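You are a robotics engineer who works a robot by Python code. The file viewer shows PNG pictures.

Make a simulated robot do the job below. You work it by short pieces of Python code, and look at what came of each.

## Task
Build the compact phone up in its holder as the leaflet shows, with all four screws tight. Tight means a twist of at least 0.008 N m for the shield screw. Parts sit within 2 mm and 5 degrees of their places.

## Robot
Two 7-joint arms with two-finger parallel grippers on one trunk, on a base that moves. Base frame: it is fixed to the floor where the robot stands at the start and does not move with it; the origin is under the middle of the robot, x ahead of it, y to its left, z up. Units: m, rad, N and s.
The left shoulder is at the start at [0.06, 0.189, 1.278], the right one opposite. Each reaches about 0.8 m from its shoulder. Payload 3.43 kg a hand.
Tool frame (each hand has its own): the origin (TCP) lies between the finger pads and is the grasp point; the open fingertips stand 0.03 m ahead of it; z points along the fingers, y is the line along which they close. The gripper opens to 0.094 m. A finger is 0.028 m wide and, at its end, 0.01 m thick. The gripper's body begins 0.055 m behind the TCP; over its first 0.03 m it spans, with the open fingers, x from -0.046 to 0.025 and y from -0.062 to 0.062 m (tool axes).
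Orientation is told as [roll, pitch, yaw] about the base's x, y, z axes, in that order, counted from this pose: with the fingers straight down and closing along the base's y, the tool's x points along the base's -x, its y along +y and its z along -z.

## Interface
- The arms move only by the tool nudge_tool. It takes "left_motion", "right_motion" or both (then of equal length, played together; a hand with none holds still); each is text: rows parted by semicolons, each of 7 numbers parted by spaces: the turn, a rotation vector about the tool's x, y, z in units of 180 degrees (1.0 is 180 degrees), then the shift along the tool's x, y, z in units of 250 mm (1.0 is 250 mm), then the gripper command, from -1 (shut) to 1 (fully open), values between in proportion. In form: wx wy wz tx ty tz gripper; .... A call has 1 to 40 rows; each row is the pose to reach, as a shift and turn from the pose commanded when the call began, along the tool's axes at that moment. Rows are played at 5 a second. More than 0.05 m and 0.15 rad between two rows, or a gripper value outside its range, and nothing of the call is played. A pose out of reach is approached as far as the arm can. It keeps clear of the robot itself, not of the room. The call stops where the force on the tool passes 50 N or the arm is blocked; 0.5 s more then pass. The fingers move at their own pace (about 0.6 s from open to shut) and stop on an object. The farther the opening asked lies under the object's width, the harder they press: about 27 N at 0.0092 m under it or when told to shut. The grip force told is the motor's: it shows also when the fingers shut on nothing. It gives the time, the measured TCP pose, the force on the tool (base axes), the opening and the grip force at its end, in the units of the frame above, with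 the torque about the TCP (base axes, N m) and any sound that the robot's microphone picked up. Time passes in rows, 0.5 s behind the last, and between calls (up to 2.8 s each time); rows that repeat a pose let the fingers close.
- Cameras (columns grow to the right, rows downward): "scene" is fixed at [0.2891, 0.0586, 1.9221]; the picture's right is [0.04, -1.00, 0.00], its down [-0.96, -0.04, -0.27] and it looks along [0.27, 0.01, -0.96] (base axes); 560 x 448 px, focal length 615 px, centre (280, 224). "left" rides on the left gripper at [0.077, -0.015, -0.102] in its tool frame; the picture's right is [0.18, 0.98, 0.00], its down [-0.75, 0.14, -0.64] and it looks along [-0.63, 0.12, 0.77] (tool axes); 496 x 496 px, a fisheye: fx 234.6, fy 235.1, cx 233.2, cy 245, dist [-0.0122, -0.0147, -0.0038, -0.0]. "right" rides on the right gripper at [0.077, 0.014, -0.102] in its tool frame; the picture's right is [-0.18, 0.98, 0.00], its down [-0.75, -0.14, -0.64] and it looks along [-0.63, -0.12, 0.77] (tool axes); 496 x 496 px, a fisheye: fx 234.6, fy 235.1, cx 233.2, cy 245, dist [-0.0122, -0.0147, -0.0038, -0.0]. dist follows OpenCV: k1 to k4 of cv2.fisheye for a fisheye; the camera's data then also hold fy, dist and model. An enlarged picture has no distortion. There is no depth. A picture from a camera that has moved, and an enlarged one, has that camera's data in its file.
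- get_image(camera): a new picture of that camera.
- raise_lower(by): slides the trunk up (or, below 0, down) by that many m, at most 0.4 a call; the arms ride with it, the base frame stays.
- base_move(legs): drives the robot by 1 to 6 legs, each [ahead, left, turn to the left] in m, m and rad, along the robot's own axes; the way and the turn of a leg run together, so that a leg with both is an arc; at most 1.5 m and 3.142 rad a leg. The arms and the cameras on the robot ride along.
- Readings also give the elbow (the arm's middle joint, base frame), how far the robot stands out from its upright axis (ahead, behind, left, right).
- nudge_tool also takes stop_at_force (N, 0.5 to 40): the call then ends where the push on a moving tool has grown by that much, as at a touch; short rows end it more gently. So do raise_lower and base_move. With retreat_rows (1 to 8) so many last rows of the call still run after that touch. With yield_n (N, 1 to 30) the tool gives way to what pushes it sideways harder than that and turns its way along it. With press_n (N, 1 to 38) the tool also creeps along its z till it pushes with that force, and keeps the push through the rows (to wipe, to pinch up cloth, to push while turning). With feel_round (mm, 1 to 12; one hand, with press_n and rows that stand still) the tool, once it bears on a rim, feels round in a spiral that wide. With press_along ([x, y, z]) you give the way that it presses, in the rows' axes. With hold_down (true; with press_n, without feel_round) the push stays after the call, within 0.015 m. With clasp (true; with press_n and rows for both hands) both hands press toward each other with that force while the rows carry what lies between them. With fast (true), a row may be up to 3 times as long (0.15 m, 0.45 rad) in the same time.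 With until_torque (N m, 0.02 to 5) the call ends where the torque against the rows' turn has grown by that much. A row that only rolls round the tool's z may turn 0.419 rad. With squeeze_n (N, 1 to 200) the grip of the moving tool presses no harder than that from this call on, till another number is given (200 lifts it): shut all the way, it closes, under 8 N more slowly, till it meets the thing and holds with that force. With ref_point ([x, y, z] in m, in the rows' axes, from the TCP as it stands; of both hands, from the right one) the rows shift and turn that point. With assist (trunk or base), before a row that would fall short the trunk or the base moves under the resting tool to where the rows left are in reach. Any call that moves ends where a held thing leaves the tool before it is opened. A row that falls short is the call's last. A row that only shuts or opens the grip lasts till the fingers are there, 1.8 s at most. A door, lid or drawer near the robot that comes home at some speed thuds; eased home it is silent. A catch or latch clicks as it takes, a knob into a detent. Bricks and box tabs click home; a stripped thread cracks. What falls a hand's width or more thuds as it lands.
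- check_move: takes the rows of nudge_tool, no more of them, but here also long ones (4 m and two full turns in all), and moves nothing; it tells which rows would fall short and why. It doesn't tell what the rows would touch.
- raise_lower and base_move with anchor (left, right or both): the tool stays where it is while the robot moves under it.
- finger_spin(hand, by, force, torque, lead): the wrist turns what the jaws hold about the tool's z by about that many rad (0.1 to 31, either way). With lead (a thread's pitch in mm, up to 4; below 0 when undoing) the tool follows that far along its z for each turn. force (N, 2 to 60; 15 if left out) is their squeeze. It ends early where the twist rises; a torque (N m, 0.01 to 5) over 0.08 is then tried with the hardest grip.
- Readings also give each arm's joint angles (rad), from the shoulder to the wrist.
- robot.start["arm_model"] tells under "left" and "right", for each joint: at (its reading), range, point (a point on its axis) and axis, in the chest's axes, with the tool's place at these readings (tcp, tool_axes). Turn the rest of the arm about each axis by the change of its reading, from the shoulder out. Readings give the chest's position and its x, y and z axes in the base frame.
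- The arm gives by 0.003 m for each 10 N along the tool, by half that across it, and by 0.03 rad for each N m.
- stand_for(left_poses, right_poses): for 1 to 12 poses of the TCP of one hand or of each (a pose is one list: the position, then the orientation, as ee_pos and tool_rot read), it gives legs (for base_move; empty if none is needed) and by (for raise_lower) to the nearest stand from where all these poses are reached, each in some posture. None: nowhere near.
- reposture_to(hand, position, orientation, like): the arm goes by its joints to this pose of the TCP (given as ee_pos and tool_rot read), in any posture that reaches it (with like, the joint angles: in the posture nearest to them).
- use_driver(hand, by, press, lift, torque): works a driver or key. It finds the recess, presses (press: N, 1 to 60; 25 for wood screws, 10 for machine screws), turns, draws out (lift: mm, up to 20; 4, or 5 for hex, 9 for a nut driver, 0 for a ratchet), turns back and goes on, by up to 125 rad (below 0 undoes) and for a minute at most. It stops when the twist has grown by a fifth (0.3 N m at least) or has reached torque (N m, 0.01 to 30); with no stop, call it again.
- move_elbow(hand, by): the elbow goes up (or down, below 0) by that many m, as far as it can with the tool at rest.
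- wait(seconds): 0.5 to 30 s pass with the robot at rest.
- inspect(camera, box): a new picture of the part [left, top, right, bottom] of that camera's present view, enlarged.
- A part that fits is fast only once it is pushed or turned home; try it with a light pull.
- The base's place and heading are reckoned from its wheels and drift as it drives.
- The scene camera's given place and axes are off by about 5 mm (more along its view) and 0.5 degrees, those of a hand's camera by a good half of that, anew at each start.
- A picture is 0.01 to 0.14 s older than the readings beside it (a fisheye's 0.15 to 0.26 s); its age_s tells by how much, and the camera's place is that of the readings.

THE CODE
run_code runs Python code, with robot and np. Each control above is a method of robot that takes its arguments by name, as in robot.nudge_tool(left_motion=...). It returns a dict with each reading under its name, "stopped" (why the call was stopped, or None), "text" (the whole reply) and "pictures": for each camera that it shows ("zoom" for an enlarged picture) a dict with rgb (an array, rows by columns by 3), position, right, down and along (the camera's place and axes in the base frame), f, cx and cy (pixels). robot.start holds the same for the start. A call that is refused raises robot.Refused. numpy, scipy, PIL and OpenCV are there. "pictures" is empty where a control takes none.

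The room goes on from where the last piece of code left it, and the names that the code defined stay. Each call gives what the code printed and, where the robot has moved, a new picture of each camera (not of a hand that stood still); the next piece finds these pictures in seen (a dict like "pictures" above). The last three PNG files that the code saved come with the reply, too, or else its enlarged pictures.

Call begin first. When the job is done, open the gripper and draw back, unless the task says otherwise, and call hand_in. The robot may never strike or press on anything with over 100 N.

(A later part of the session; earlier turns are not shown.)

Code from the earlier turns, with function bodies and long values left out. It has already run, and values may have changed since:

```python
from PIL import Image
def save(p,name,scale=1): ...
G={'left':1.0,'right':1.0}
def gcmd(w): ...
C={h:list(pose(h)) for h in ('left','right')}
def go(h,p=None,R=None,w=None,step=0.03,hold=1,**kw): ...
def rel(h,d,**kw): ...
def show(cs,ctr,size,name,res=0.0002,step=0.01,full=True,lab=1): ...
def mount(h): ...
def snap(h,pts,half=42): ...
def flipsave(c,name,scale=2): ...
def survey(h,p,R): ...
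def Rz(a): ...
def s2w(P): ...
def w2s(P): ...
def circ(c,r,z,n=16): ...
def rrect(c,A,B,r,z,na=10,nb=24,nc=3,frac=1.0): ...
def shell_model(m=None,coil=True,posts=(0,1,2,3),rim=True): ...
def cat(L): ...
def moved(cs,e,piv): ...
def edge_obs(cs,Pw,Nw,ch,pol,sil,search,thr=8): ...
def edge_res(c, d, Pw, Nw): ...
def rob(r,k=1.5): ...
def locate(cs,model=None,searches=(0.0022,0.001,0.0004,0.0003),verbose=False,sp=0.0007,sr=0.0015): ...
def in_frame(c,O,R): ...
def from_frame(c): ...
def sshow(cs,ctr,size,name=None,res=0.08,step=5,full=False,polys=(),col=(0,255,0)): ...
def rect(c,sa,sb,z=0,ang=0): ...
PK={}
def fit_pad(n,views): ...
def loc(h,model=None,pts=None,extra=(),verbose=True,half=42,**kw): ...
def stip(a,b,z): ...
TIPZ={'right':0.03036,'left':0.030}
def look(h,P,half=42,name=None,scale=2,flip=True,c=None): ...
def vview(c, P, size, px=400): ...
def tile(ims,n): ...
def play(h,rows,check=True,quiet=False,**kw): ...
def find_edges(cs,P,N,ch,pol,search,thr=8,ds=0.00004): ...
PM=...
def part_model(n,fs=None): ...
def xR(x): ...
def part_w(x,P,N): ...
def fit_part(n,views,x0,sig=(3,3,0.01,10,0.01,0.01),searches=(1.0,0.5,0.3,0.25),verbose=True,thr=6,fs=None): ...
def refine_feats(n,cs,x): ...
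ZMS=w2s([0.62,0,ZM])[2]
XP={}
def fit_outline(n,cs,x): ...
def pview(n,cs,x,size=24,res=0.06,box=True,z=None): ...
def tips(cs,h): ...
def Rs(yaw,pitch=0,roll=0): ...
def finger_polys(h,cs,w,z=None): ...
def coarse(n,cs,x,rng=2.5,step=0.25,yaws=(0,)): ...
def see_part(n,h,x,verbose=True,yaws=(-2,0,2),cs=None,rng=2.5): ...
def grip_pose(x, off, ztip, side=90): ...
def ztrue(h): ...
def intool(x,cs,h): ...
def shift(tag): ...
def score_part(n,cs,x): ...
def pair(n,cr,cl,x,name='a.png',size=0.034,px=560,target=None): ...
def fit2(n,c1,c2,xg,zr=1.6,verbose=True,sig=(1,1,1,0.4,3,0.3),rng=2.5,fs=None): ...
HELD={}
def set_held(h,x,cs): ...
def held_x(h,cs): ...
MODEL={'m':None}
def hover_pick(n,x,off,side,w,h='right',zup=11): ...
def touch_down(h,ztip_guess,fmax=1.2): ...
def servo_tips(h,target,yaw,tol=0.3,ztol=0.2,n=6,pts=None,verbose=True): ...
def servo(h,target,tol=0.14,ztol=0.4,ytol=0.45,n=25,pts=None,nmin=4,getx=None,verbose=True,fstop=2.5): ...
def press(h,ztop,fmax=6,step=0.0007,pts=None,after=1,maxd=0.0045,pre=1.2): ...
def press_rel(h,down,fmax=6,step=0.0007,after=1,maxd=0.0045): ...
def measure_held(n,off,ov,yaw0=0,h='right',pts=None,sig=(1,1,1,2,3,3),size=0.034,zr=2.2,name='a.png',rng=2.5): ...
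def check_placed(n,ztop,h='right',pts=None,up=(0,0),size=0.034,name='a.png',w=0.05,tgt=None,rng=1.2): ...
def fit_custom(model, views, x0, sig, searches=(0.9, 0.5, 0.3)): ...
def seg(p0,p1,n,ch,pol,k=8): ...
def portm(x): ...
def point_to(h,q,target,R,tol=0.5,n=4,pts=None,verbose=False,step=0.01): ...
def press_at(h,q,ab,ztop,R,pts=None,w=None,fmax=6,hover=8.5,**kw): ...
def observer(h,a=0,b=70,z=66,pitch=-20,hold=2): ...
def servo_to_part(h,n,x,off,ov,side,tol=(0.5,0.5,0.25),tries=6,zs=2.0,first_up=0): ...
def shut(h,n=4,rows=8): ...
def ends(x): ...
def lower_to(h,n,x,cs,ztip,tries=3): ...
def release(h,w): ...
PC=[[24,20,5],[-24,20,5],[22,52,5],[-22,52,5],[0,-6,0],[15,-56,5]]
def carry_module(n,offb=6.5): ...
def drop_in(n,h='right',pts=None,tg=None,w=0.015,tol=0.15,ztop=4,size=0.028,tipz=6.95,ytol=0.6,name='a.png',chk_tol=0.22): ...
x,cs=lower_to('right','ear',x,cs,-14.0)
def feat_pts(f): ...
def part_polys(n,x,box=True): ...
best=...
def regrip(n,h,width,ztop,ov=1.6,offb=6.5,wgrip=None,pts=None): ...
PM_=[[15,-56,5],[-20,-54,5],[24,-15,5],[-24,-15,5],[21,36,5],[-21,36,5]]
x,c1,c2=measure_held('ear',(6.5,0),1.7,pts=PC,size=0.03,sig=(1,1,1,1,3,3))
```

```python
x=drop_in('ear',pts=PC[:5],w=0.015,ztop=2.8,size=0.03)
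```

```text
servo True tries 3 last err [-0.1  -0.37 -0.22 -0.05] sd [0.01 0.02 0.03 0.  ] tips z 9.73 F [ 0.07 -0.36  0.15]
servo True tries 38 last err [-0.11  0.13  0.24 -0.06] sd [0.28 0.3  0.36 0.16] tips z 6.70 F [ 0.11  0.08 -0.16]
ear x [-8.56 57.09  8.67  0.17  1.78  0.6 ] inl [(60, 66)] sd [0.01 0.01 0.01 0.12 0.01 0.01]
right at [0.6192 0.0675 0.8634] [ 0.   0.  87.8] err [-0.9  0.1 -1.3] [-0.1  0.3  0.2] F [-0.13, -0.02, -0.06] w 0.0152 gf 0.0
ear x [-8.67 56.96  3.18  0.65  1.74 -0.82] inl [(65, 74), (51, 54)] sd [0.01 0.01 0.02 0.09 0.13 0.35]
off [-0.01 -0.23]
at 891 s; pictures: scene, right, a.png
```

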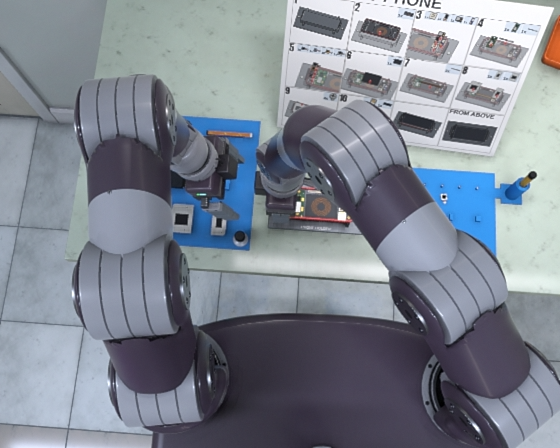

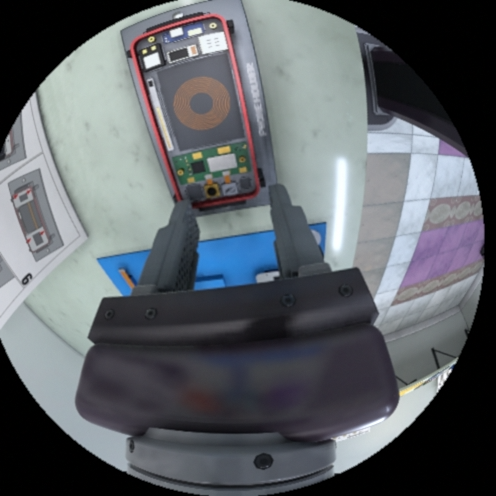

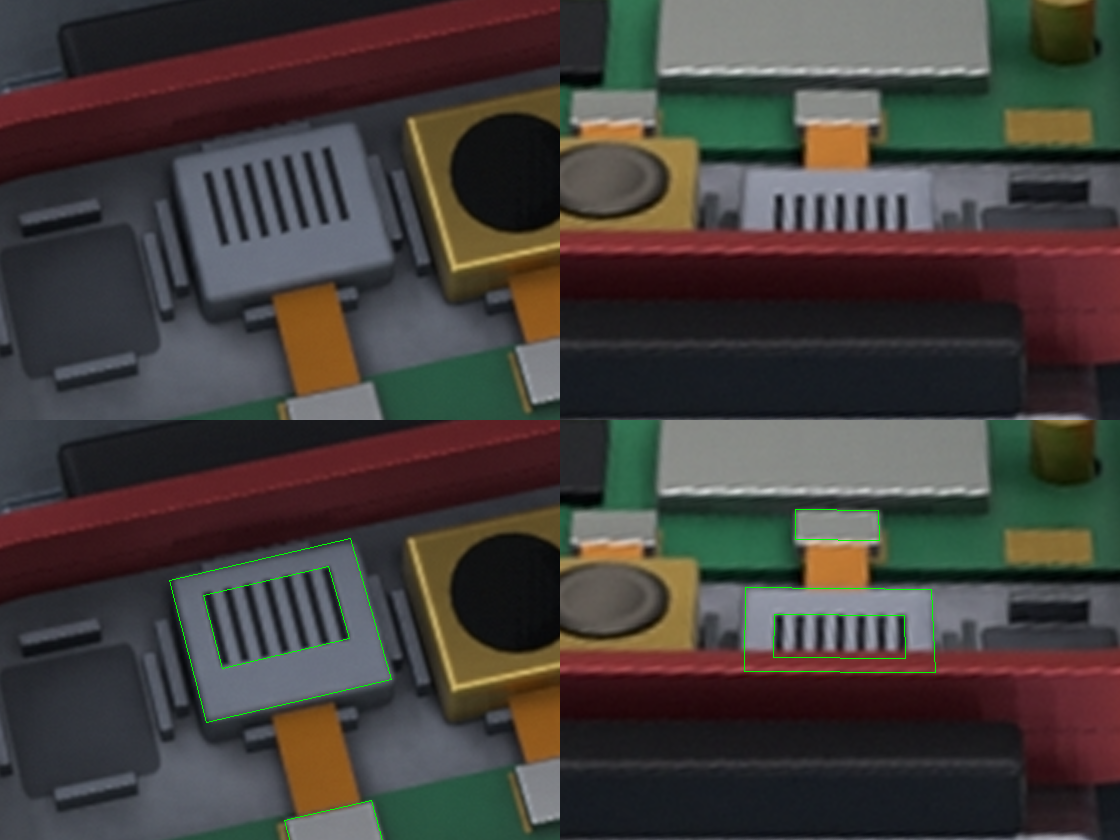

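```python
press_at('right',(-13.3,-35.4,0),(-9.2,61),3.15,Rs(90),pts=PC,w=0.06,fmax=7)
go('right',stip(0,20,40),w=0.03,quiet=True)
go('right',[0.60,-0.15,0.90],Rs(90),quiet=True)
go('right',[0.57,-0.23,0.89],Rs(90),quiet=True)
XP['front'][0][2]=-11.9
x,cs=hover_pick('front',XP['front'][0],(0,7.5),90,0.013)
sshow(cs,x[:3],(50,40),'a.png',res=0.07,polys=part_polys('front',x)+finger_polys('right',cs,0.013,x[2]))
```

```text
point at [-9.69 60.88  8.03]
NOTE ['heard: snap']
press [(3.9, -0.2), (4.6, -0.3), (5.3, -0.1), (6.0, 0.1), (6.7, 1.7), (7.4, 4.6)] heard True F [-0.69  0.14  4.77]
front x [ -58.55 -250.1   -11.9     0.13   -0.      0.  ] inl [(20, 26)] sd [0.02 0.02 0.01 0.22 0.01 0.01]
(array([ -59.7201, -242.4086,   -3.9115]), array([ 0.0005,  0.1082, 90.1039]))
correction [ 1.16 -0.19] 0.03
front x [ -59.9  -250.08  -11.9    -0.18   -0.      0.  ] inl [(21, 26)] sd [0.02 0.02 0.01 0.21 0.01 0.01]
[7.7321 0.6743 7.0827]
at 913 s; pictures: scene, right, a.png
```

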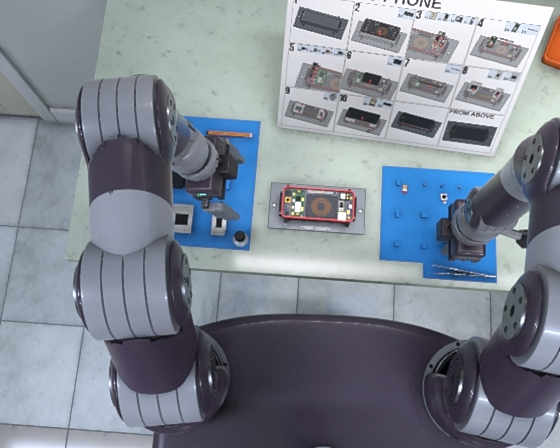

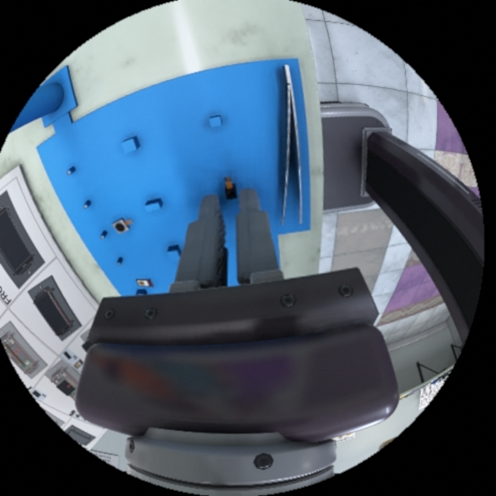

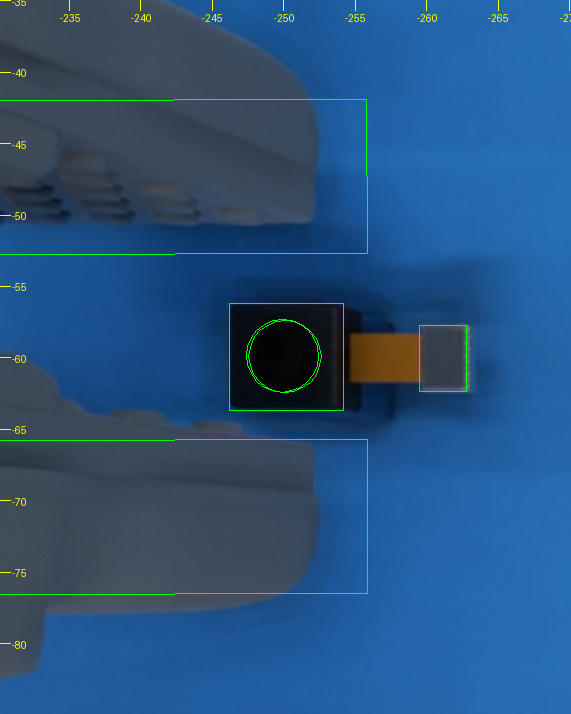

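```python
x,cs=lower_to('right','front',x,cs,-13.5,tries=4)
shut('right',3,12)
rel('right',[0,0,0.025],step=0.005,hold=1,quiet=True)
carry_module('front',7.5)
x,c1,c2=measure_held('front',(7.6,0),1.9,pts=PC,size=0.03,sig=(1,1,1,1,3,1))
```

```text
in tool [ 7.55  0.77 -1.39] tip z -13.30 [ 0.14  0.06 -0.08]
 in tool [ 7.08 -0.45 -1.66] tip z -13.57 [0.23 0.22 0.13]
 in tool [ 8.18  0.44 -1.62] tip z -13.54 [ 0.04 -0.22 -0.04]
 in tool [ 8.22  0.44 -1.65] tip z -13.56 [ 0.41  0.17 -0.07]
right at [ 0.5592 -0.2373  0.8437] [ 0.   0.  88.3] err [-1.4  1.1 -0.8] [-0.1  0.1  0.1] F [0.03, 0.06, -0.05] w 0.0068 gf 17.3
right at [0.606  0.0673 0.8684] [ 0.   0.  88.4] err [-0.3  0.1 -0.6] [-0.2  0.1  0.1] F [-0.05, 0.17, -0.29] w 0.0068 gf 18.0
loc n 129 inl 129 med 0.011 e [-0.06 -0.08  0.09] [-1.12  0.56  0.82]
loc n 72 inl 69 med 0.020 e [-0.02 -0.04 -0.12] [-0.3  -0.76 -0.99]
front x [-22.11  55.56  14.87   1.37   2.5    0.42] inl [(22, 28), (18, 23)] sd [0.02 0.02 0.03 0.15 0.21 0.6 ]
in tool [ 8.04  0.23 -2.98] hand yaw 90.17
at 930 s; pictures: scene, right, left, a.png
```

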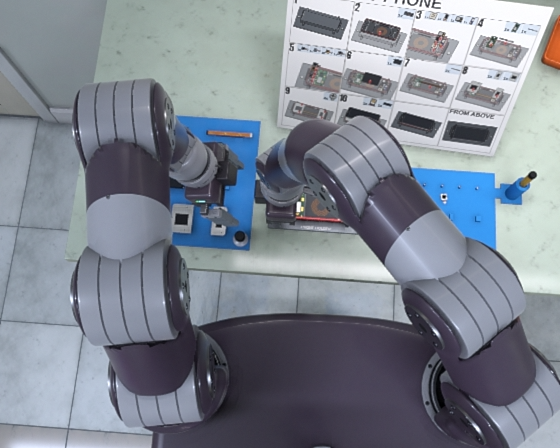

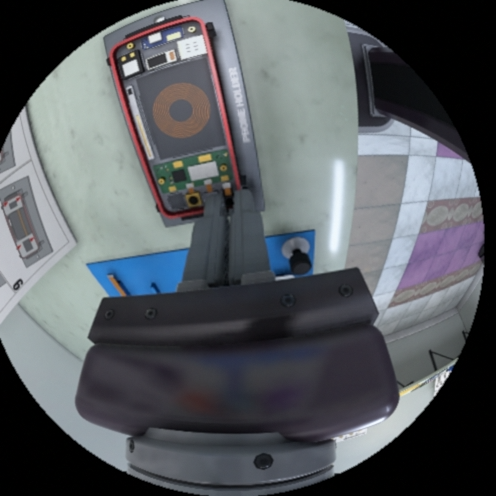

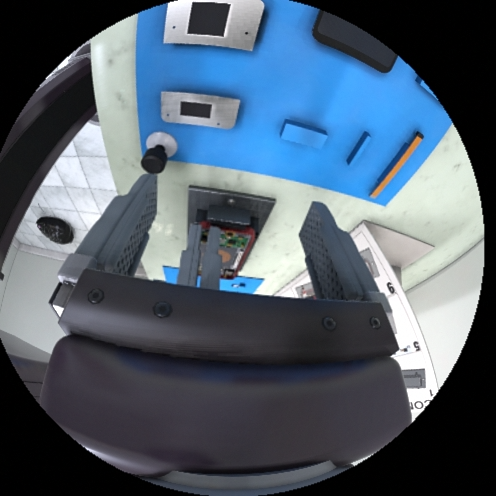

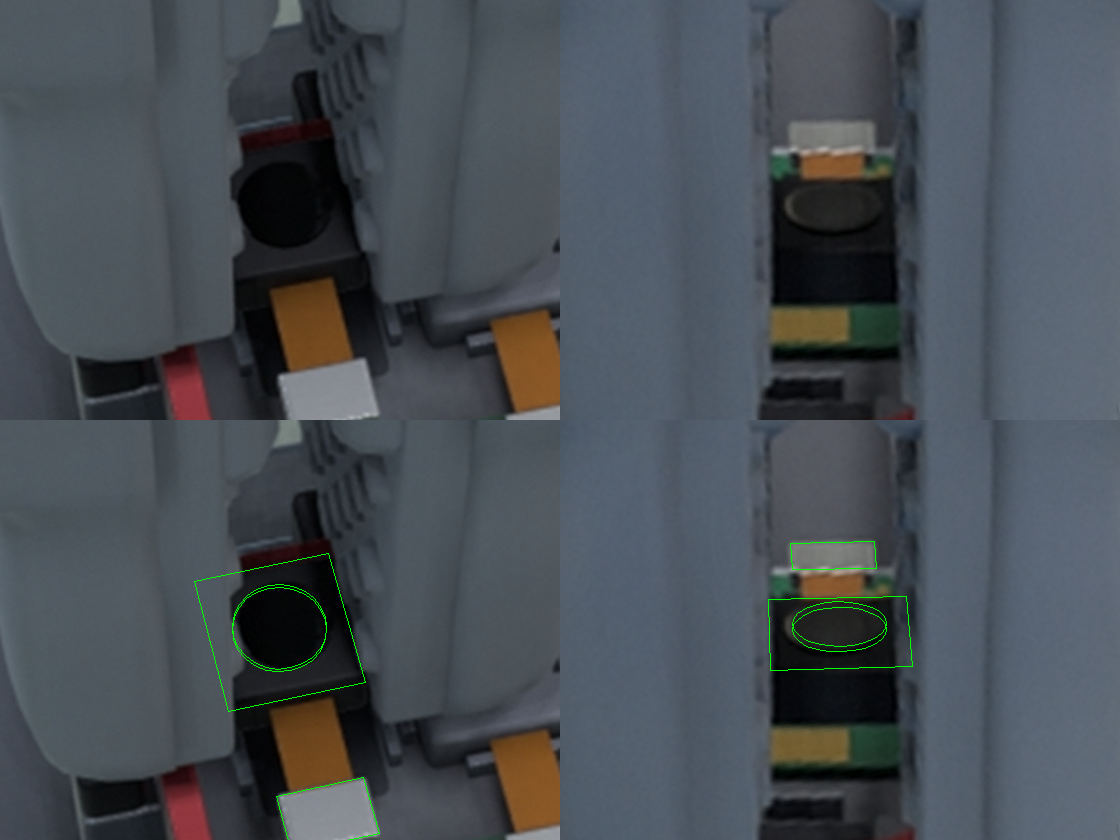

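```python
PM['front']['f']=[['c',0,0,5.06,5.06,0.35,'any',0,1],['c',0,0,5.06,5.06,0.0,'any',0,-1],['r',0,-10.7,4.71,3.3,-1.0,'lum',-1,0],['r',0,-6.5,3.45,4.9,-1.1,'gold',-1,0]]
x0=x.copy(); x0[0]+=0.25; x0[3]=0.17; x0[4:]=0
x=fit_part('front',[c1,c2],x0,sig=(1,1,1,0.15,1.0,0.5),searches=(0.4,0.3,0.25),thr=3); print(intool(x,c1,'right')); set_held('right',x,c1)
pair('front',c1,c2,x,'a.png',0.026,500); im=np.array(Image.open('a.png')).astype(float); save(np.uint8(255*(im/255)**0.6),'a.png')
```

```text
front x [-21.8   55.65  14.98  -0.02   3.01   0.58] inl [(41, 41), (22, 25)] sd [0.01 0.01 0.02 0.11 0.19 0.39]
[ 7.9595 -0.0798 -3.0889]
at 930 s; pictures: a.png
```

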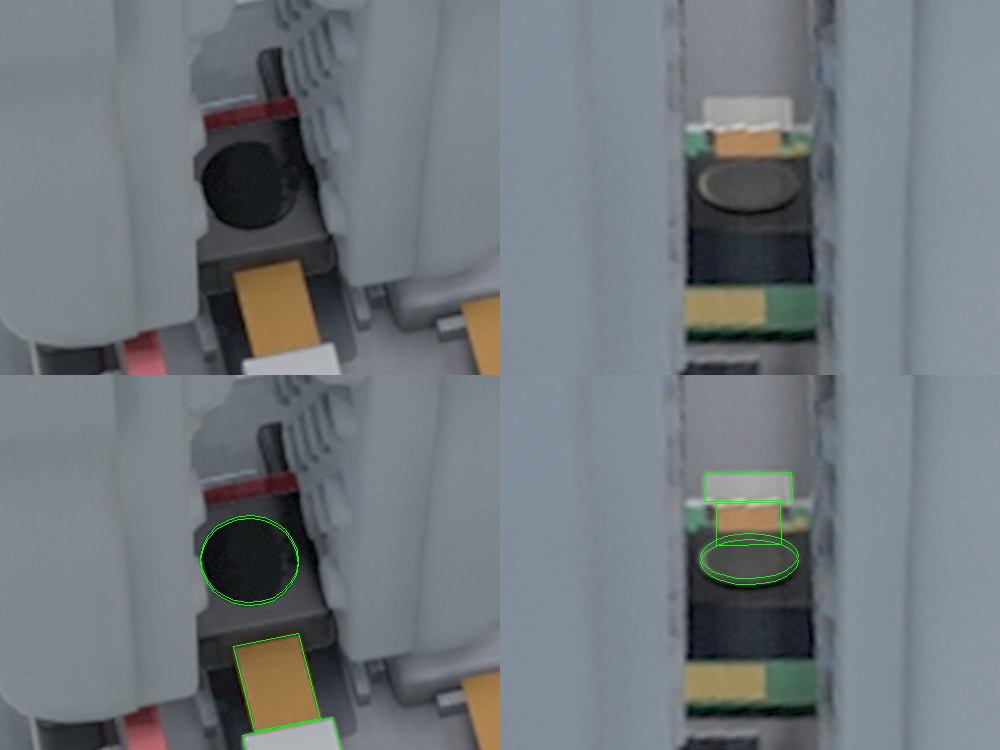

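```python
x=drop_in('front',pts=PC[:5],w=0.012,ztop=3.4,size=0.03,tol=0.16)
```

```text
servo True tries 4 last err [ 0.16  0.14 -0.03 -0.02] sd [0.31 0.32 0.19 0.01] tips z 9.50 F [ 0.11 -0.01  0.06]
servo True tries 6 last err [-0.15  0.11  0.04 -0.  ] sd [0. 0. 0. 0.] tips z 6.88 F [-0.12  0.24 -0.24]
front x [-20.03  55.61   9.99   0.27   2.99   0.59] inl [(41, 41)] sd [0.02 0.02 0.01 0.17 0.01 0.01]
right at [0.6078 0.0676 0.8633] [-0.   0.  88.4] err [-0.9 -0.2 -0.2] [-0.3  0.3  0.1] F [-0.21, -0.04, 0.11] w 0.0115 gf 0.0
front x [-20.    55.65   3.51  -0.05   3.2    0.85] inl [(43, 43), (24, 27)] sd [0.01 0.01 0.02 0.18 0.19 0.7 ]
off [ 0.13 -0.06]
at 945 s; pictures: scene, right, a.png
```

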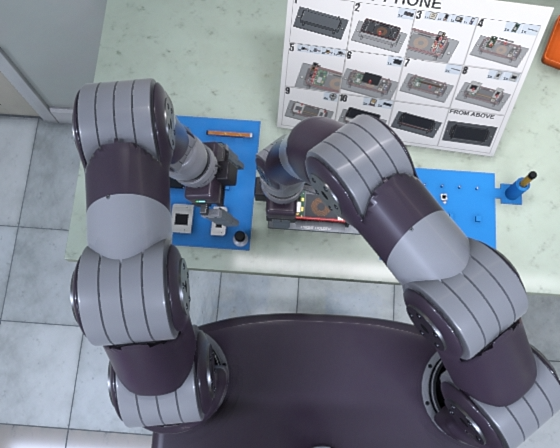

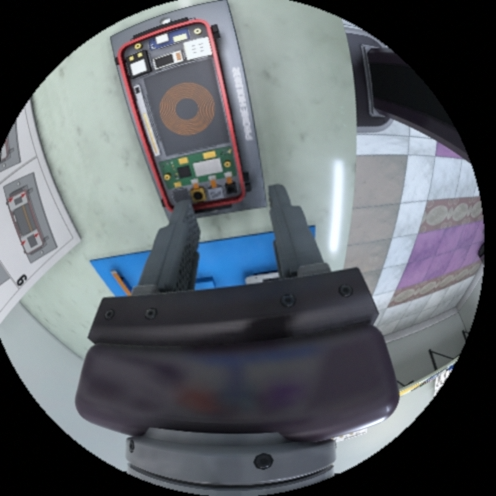

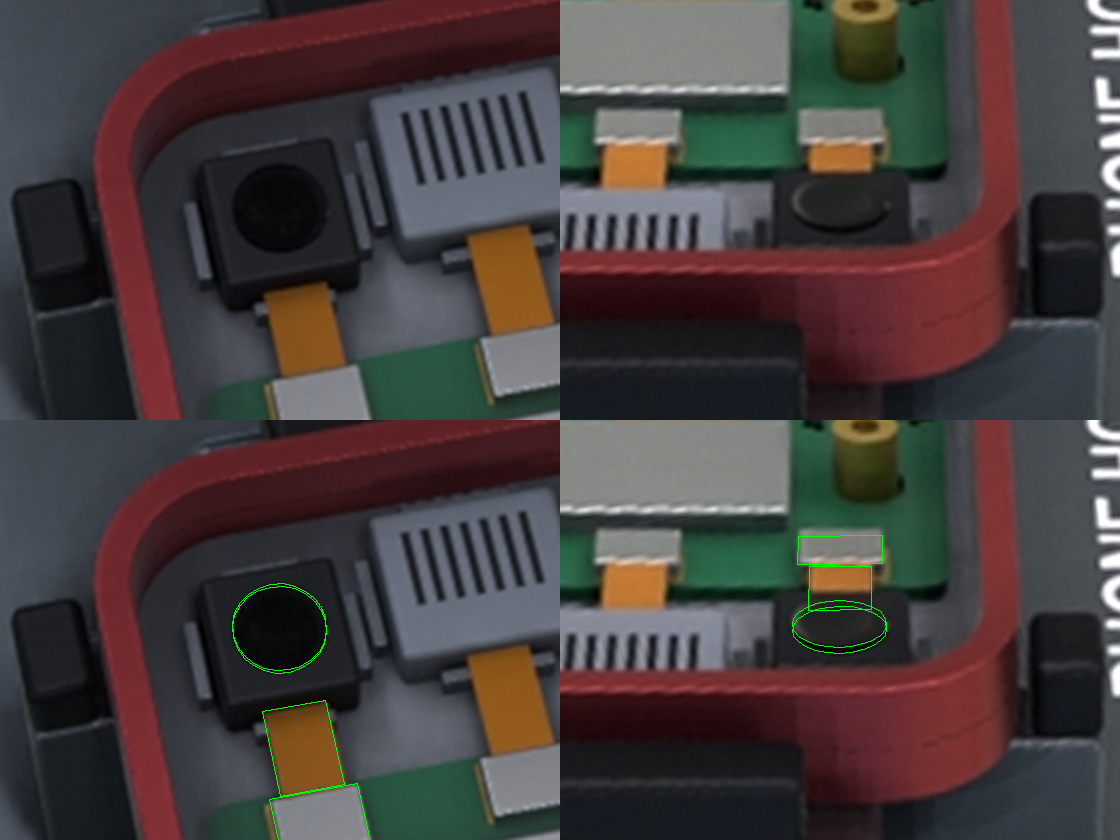

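```python
go('right',stip(0,20,40),w=0.03,quiet=True)
go('right',[0.62,-0.13,0.90],Rs(80),quiet=True)
go('right',[0.65,-0.22,0.89],Rs(11),quiet=True)
XP['silver'][0][2]=ZMS+4.2
x,cs=hover_pick('silver',XP['silver'][0],(0,5.5),90,0.017)
sshow(cs,x[:3]+[6,0,0],(56,56),'a.png',res=0.09,polys=part_polys('silver',x)+finger_polys('right',cs,0.017,x[2]))
```

```text
silver x [  40.07 -237.11  -18.7   -78.89    0.     -0.  ] inl [(39, 46)] sd [0.02 0.02 0.01 0.18 0.01 0.01]
(array([  44.5475, -235.8233,  -11.4483]), array([ 0.0151, -0.0715, 11.4389]))
correction [ 0.92 -0.22] -0.32
silver x [  39.04 -237.51  -18.7   -78.57   -0.     -0.  ] inl [(41, 45)] sd [0.02 0.02 0.01 0.16 0.01 0.01]
[ 5.7202 -0.122   7.161 ]
at 955 s; pictures: scene, right, a.png
```

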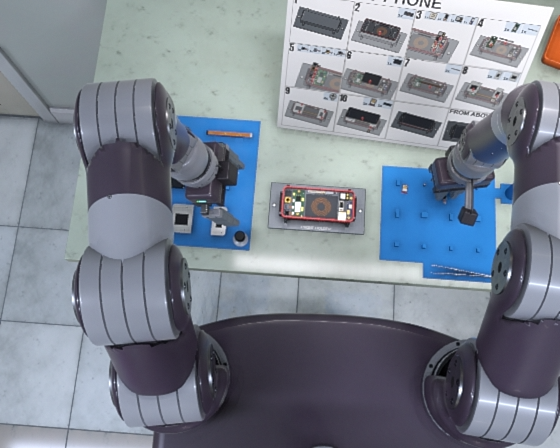

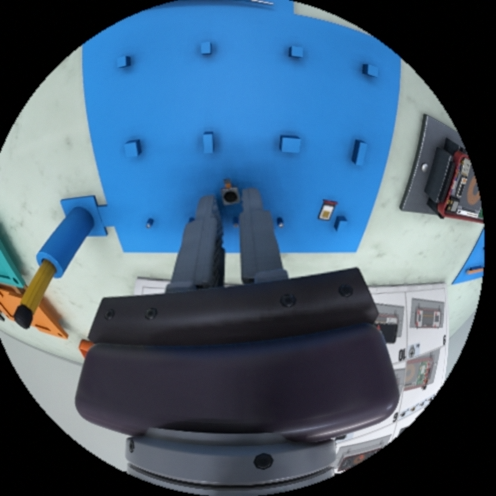

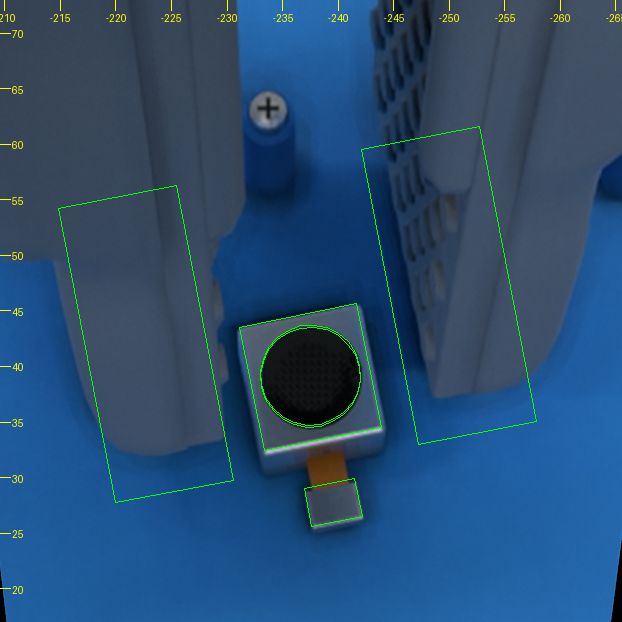

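```python
x,cs=lower_to('right','silver',x,cs,ZMS+2.2,tries=3)
go('right',w=0.0105,hold=5)
rel('right',[0,0,0.03],step=0.005,hold=1,quiet=True)
go('right',[0.63,-0.18,0.90],Rs(50),quiet=True)
carry_module('silver',5.5)
x,c1,c2=measure_held('silver',(5.7,0),1.9,pts=PC,size=0.032,sig=(1,1,1,0.4,3,1))
```

```text
in tool [ 5.88  0.21 -2.15] tip z -20.85 [ 0.07  0.07 -0.14]
right at [ 0.6637 -0.2335  0.8365] [0.  0.  9.4] err [-1.5  1.  -0.3] [ 0.3  0.  -0.1] F [-0.03, -0.08, 0.05] w 0.0114 gf 2.2
right at [0.6433 0.0643 0.8684] [ 0.   0.  88.4] err [-0.3  0.  -0.3] [ 0.1  0.2 -0.2] F [-0.04, -0.14, -0.41] w 0.0113 gf 1.8
loc n 125 inl 125 med 0.014 e [0.   0.09 0.16] [-0.6   0.07  0.63]
loc n 83 inl 83 med 0.027 e [ 0.05  0.03 -0.16] [-0.29 -0.82 -0.26]
silver x [15.52 55.4  14.66  0.45  1.54 -0.85] inl [(47, 51), (40, 42)] sd [0.01 0.01 0.01 0.12 0.12 0.25]
in tool [ 5.71  0.01 -2.72] hand yaw 90.04
at 972 s; pictures: scene, right, left, a.png
```

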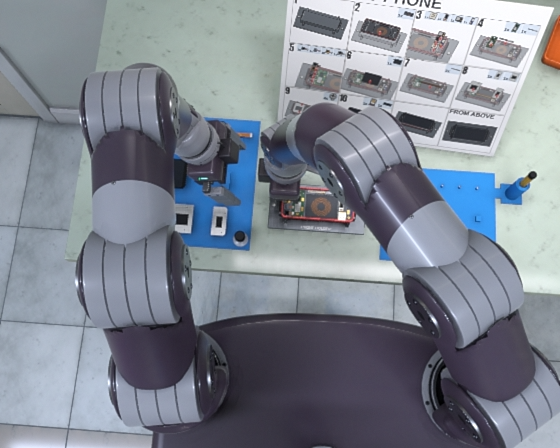

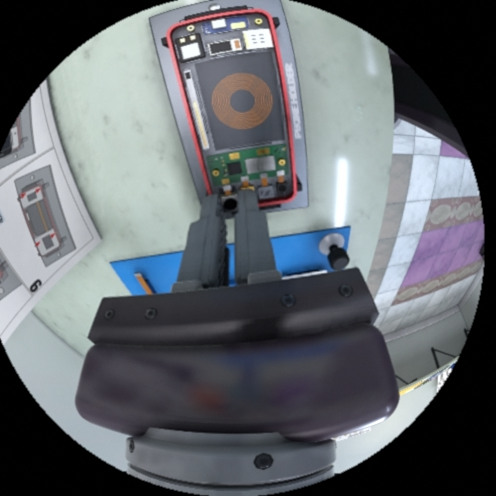

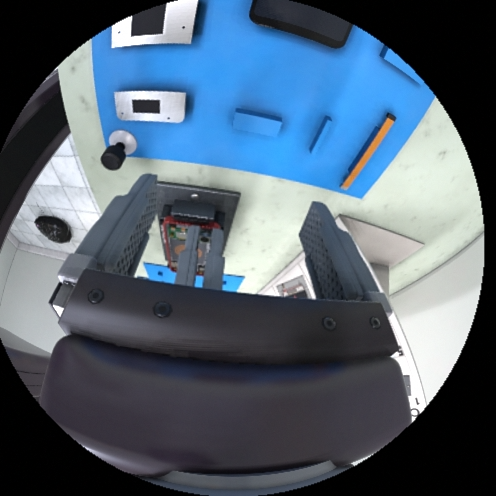

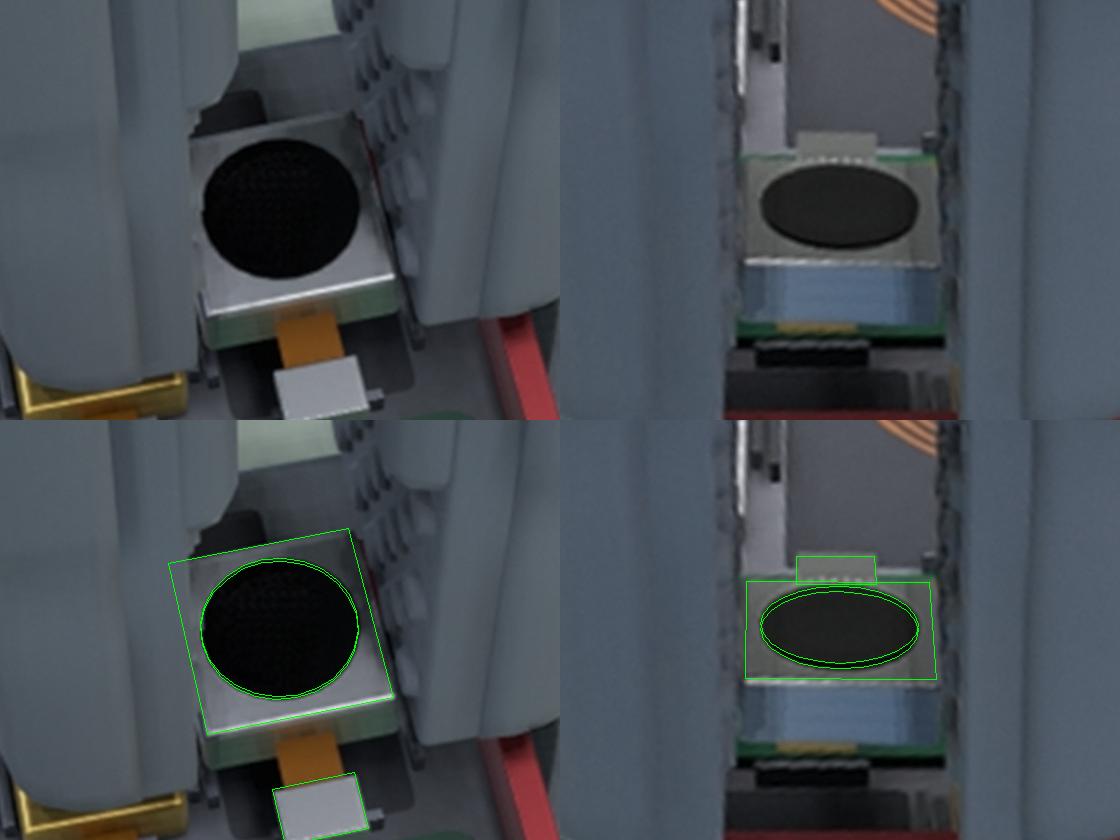

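```python
x=drop_in('silver',pts=PC[:5],w=0.016,ztop=4.1,size=0.034,tol=0.16)
```

```text
servo True tries 3 last err [-0.08  0.32 -0.14  0.08] sd [0.13 0.44 0.17 0.26] tips z 9.63 F [-0.1   0.14 -0.06]
servo True tries 25 last err [-0.08 -0.11 -0.1  -0.24] sd [0.23 0.28 0.27 0.14] tips z 7.05 F [ 0.08 -0.13  0.12]
silver x [17.33 55.71  9.78 -0.19  1.41 -1.05] inl [(49, 56)] sd [0.01 0.01 0.01 0.14 0.01 0.01]
right at [0.6451 0.0646 0.8632] [ 0.  0. 88.] err [-0.5 -1.8 -0.7] [-0.1  0.1  0.1] F [0.0, -0.08, 0.2] w 0.0164 gf 0.1
silver x [17.43 55.62  4.14 -0.19  0.73 -0.45] inl [(52, 63), (25, 26)] sd [0.01 0.01 0.02 0.12 0.16 0.29]
off [ 0.26 -0.04]
at 1014 s; pictures: scene, right, a.png
```

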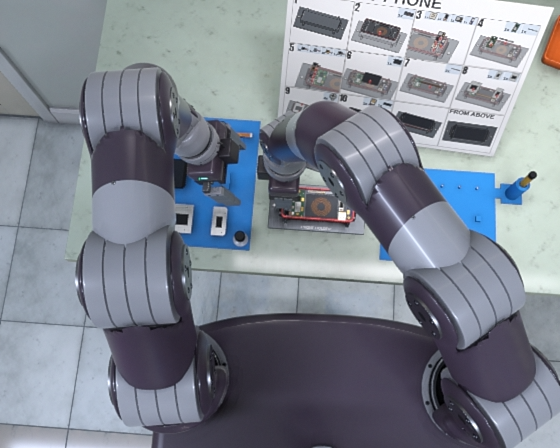

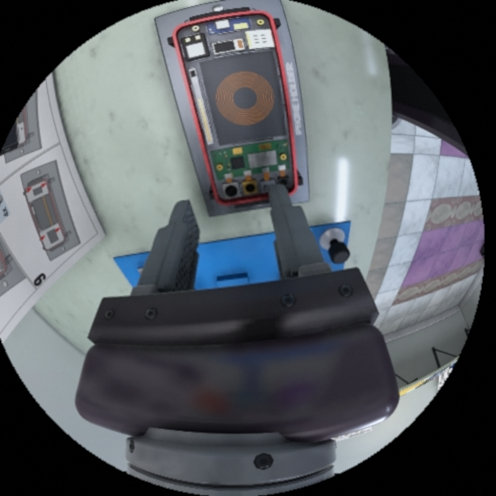

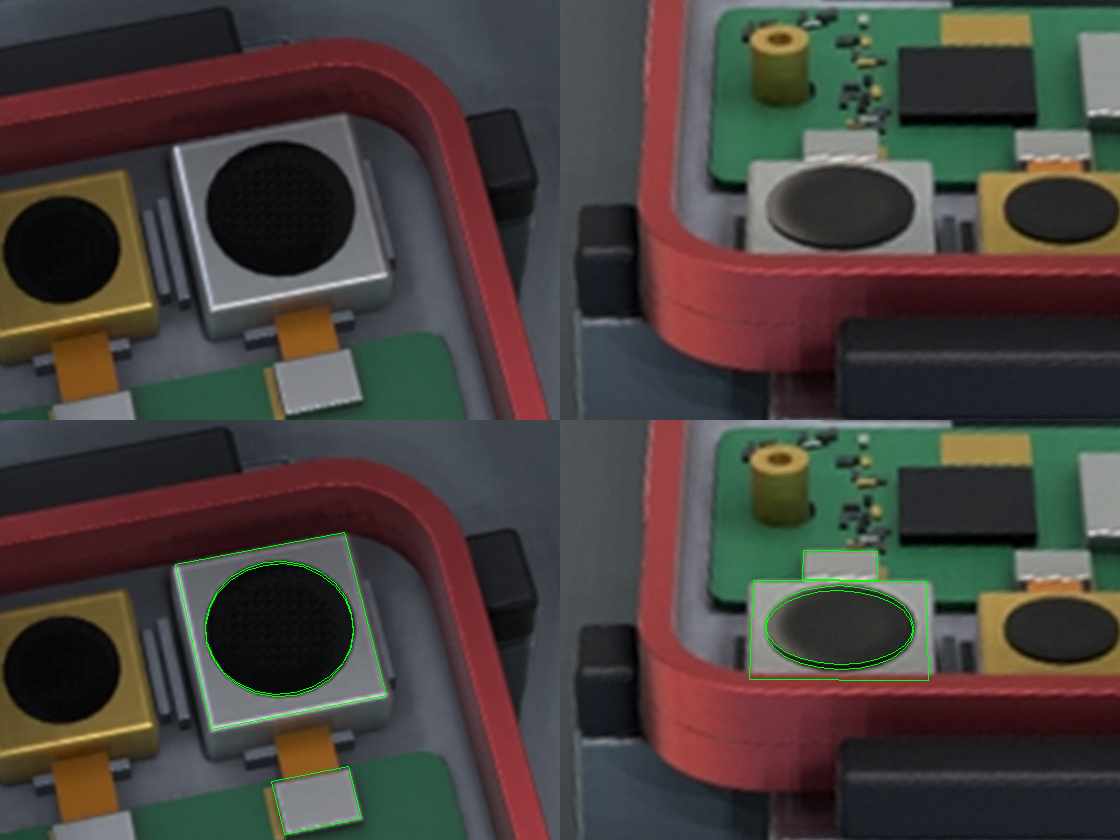

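```python
go('right',stip(0,0,45),quiet=True); go('right',stip(0,-60,45),quiet=True); observer('right',b=75)
go('left',stip(0,90,40),Rs(-90,-12),w=0.06,quiet=True)
PTT=[[21,40,5],[-21,40,5],[15,58,5],[-15,58,5],[0,0,0]]
press_at('left',(13.3,35.4,0),(17.2,57),4.45,Rs(-90,-12),pts=PTT,w=0.06,fmax=7)
press_at('left',(13.3,-35.4,0),(-20.2,57),3.85,Rs(-90,-12),pts=PTT,w=0.06,fmax=7)
go('left',stip(14,-10,30),Rs(-90),w=0.094,hold=4,quiet=True) if False else go('left',stip(14,30,30),Rs(-90),w=0.094,hold=4,quiet=True)
cs=loc('left',pts=[[15,50,4],[-15,50,4],[0,20,3],[0,-15,0],[15,-50,3],[-15,-50,3]])
sshow(cs,[0,0,3],(64,136),'a.png',res=0.11,step=10)
```

```text
point at [17.6  57.06  8.74]
NOTE ['heard: snap']
press [(3.3, -0.1), (4.0, -0.2), (4.7, 0.1), (5.4, 1.6), (6.1, 4.4)] heard True F [-0.97  0.63  4.49]
point at [-20.17  57.06   8.22]
NOTE ['heard: snap']
press [(3.4, -0.1), (4.1, 0.1), (4.8, 0.2), (5.5, 0.3), (6.2, 2.6), (6.9, 4.8)] heard True F [0.61 0.09 4.64]
loc n 197 inl 196 med 0.026 e [ 0.02  0.01 -0.38] [-0.81 -0.32 -0.69]
at 1046 s; pictures: scene, right, left, a.png
```

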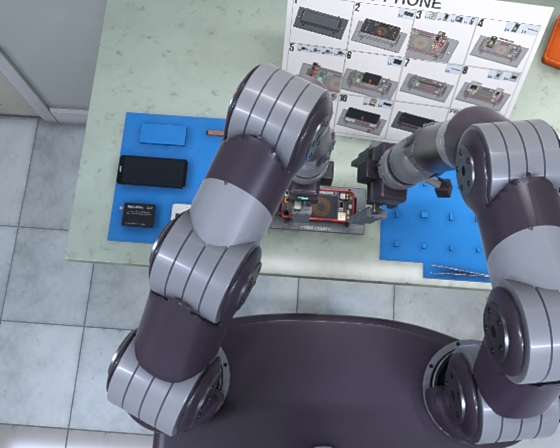

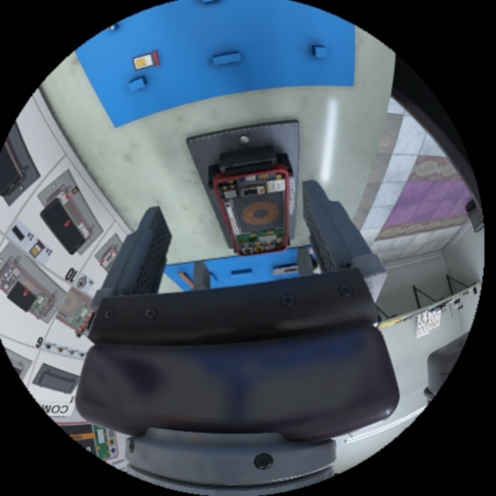

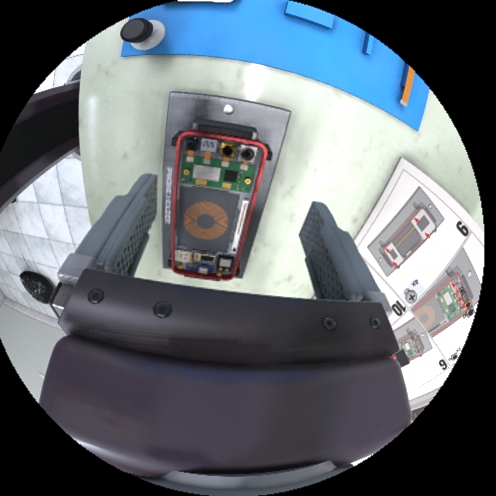

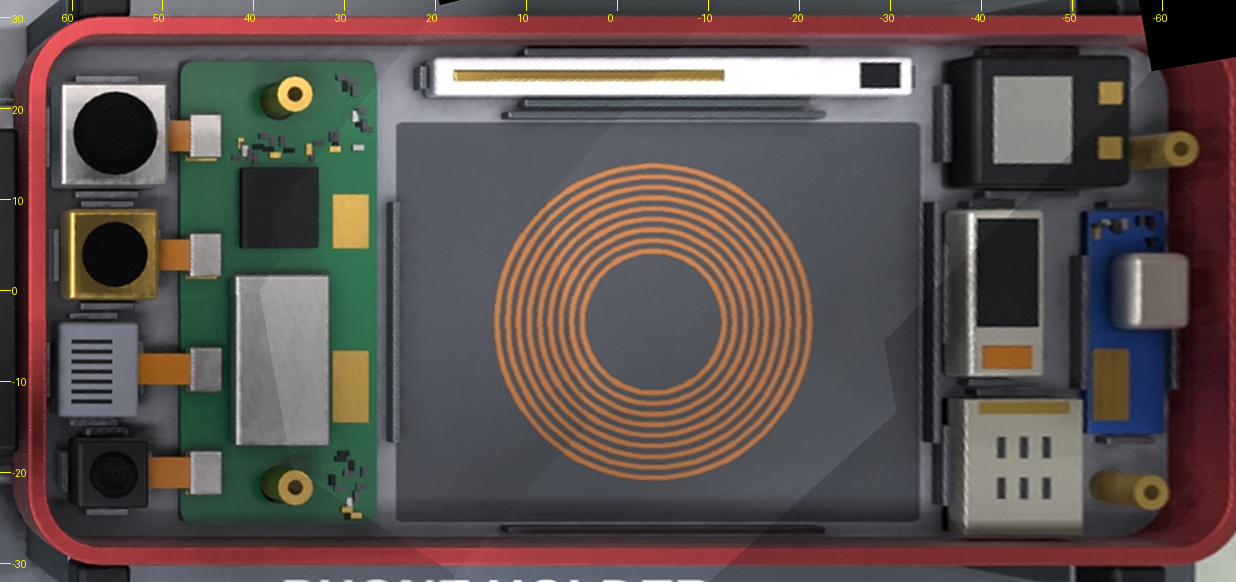

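```python
go('left',[0.63,0.15,0.91],quiet=True)
go('left',[0.605,0.265,0.89],Rs(-90),hold=4,quiet=True)
BW=np.array([0.591,0.333,0.816]); AW=np.array([0.589,0.254,0.8125]); BW2=np.array([0.587,0.184,0.8125])
L2=snap('left',[BW+[dx,dy,0] for dx in (-0.014,0.014) for dy in (-0.018,0.022)])
go('left',[0.604,0.183,0.89],hold=4,quiet=True)
L3=snap('left',[AW+[dx,0,0] for dx in (-0.014,0.014)])
go('left',[0.602,0.113,0.89],hold=4,quiet=True)
L4=snap('left',[BW2+[dx,0,0] for dx in (-0.014,0.014)])
print(L2[0]['position'],L3[0]['position'],L4[0]['position'])
save(np.hstack([show(L2,BW+[0,0.003,0],(0.062,0.074),None,0.00011,0.005,full=False,lab=2),show(L3,AW,(0.062,0.046),None,0.00011,0.005,full=False,lab=2),show(L4,BW2,(0.062,0.034),None,0.00011,0.005,full=False,lab=2)]),'a.png')
go('left',[0.70,0.16,0.90],quiet=True)
go('left',[0.80,0.19,0.90],Rs(-30),quiet=True)
go('left',[0.838,0.20,0.89],Rs(0),hold=4,quiet=True)
L5=snap('left',[[0.763,y,0.813] for y in (0.145,0.18,0.215)]); print(L5[0]['position'])
go('left',[0.72,0.20,0.87],Rs(0),hold=4,quiet=True)
L6=snap('left',[[0.763,y,0.813] for y in (0.145,0.18,0.215)]); print(L6[0]['position'])
save(np.vstack([show(c,[0.763,0.178,0.813],(0.026,0.10),None,0.00008,0.005,full=False) for c in (L5,L6)]),'b.png')
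```

```text
[0.5928 0.337  0.9837] [0.5914 0.2554 0.9846] [0.5902 0.1846 0.9844]
[0.7658 0.1877 0.9847]
[0.6476 0.1877 0.9648]
at 1061 s; pictures: scene, left, a.png, b.png
```

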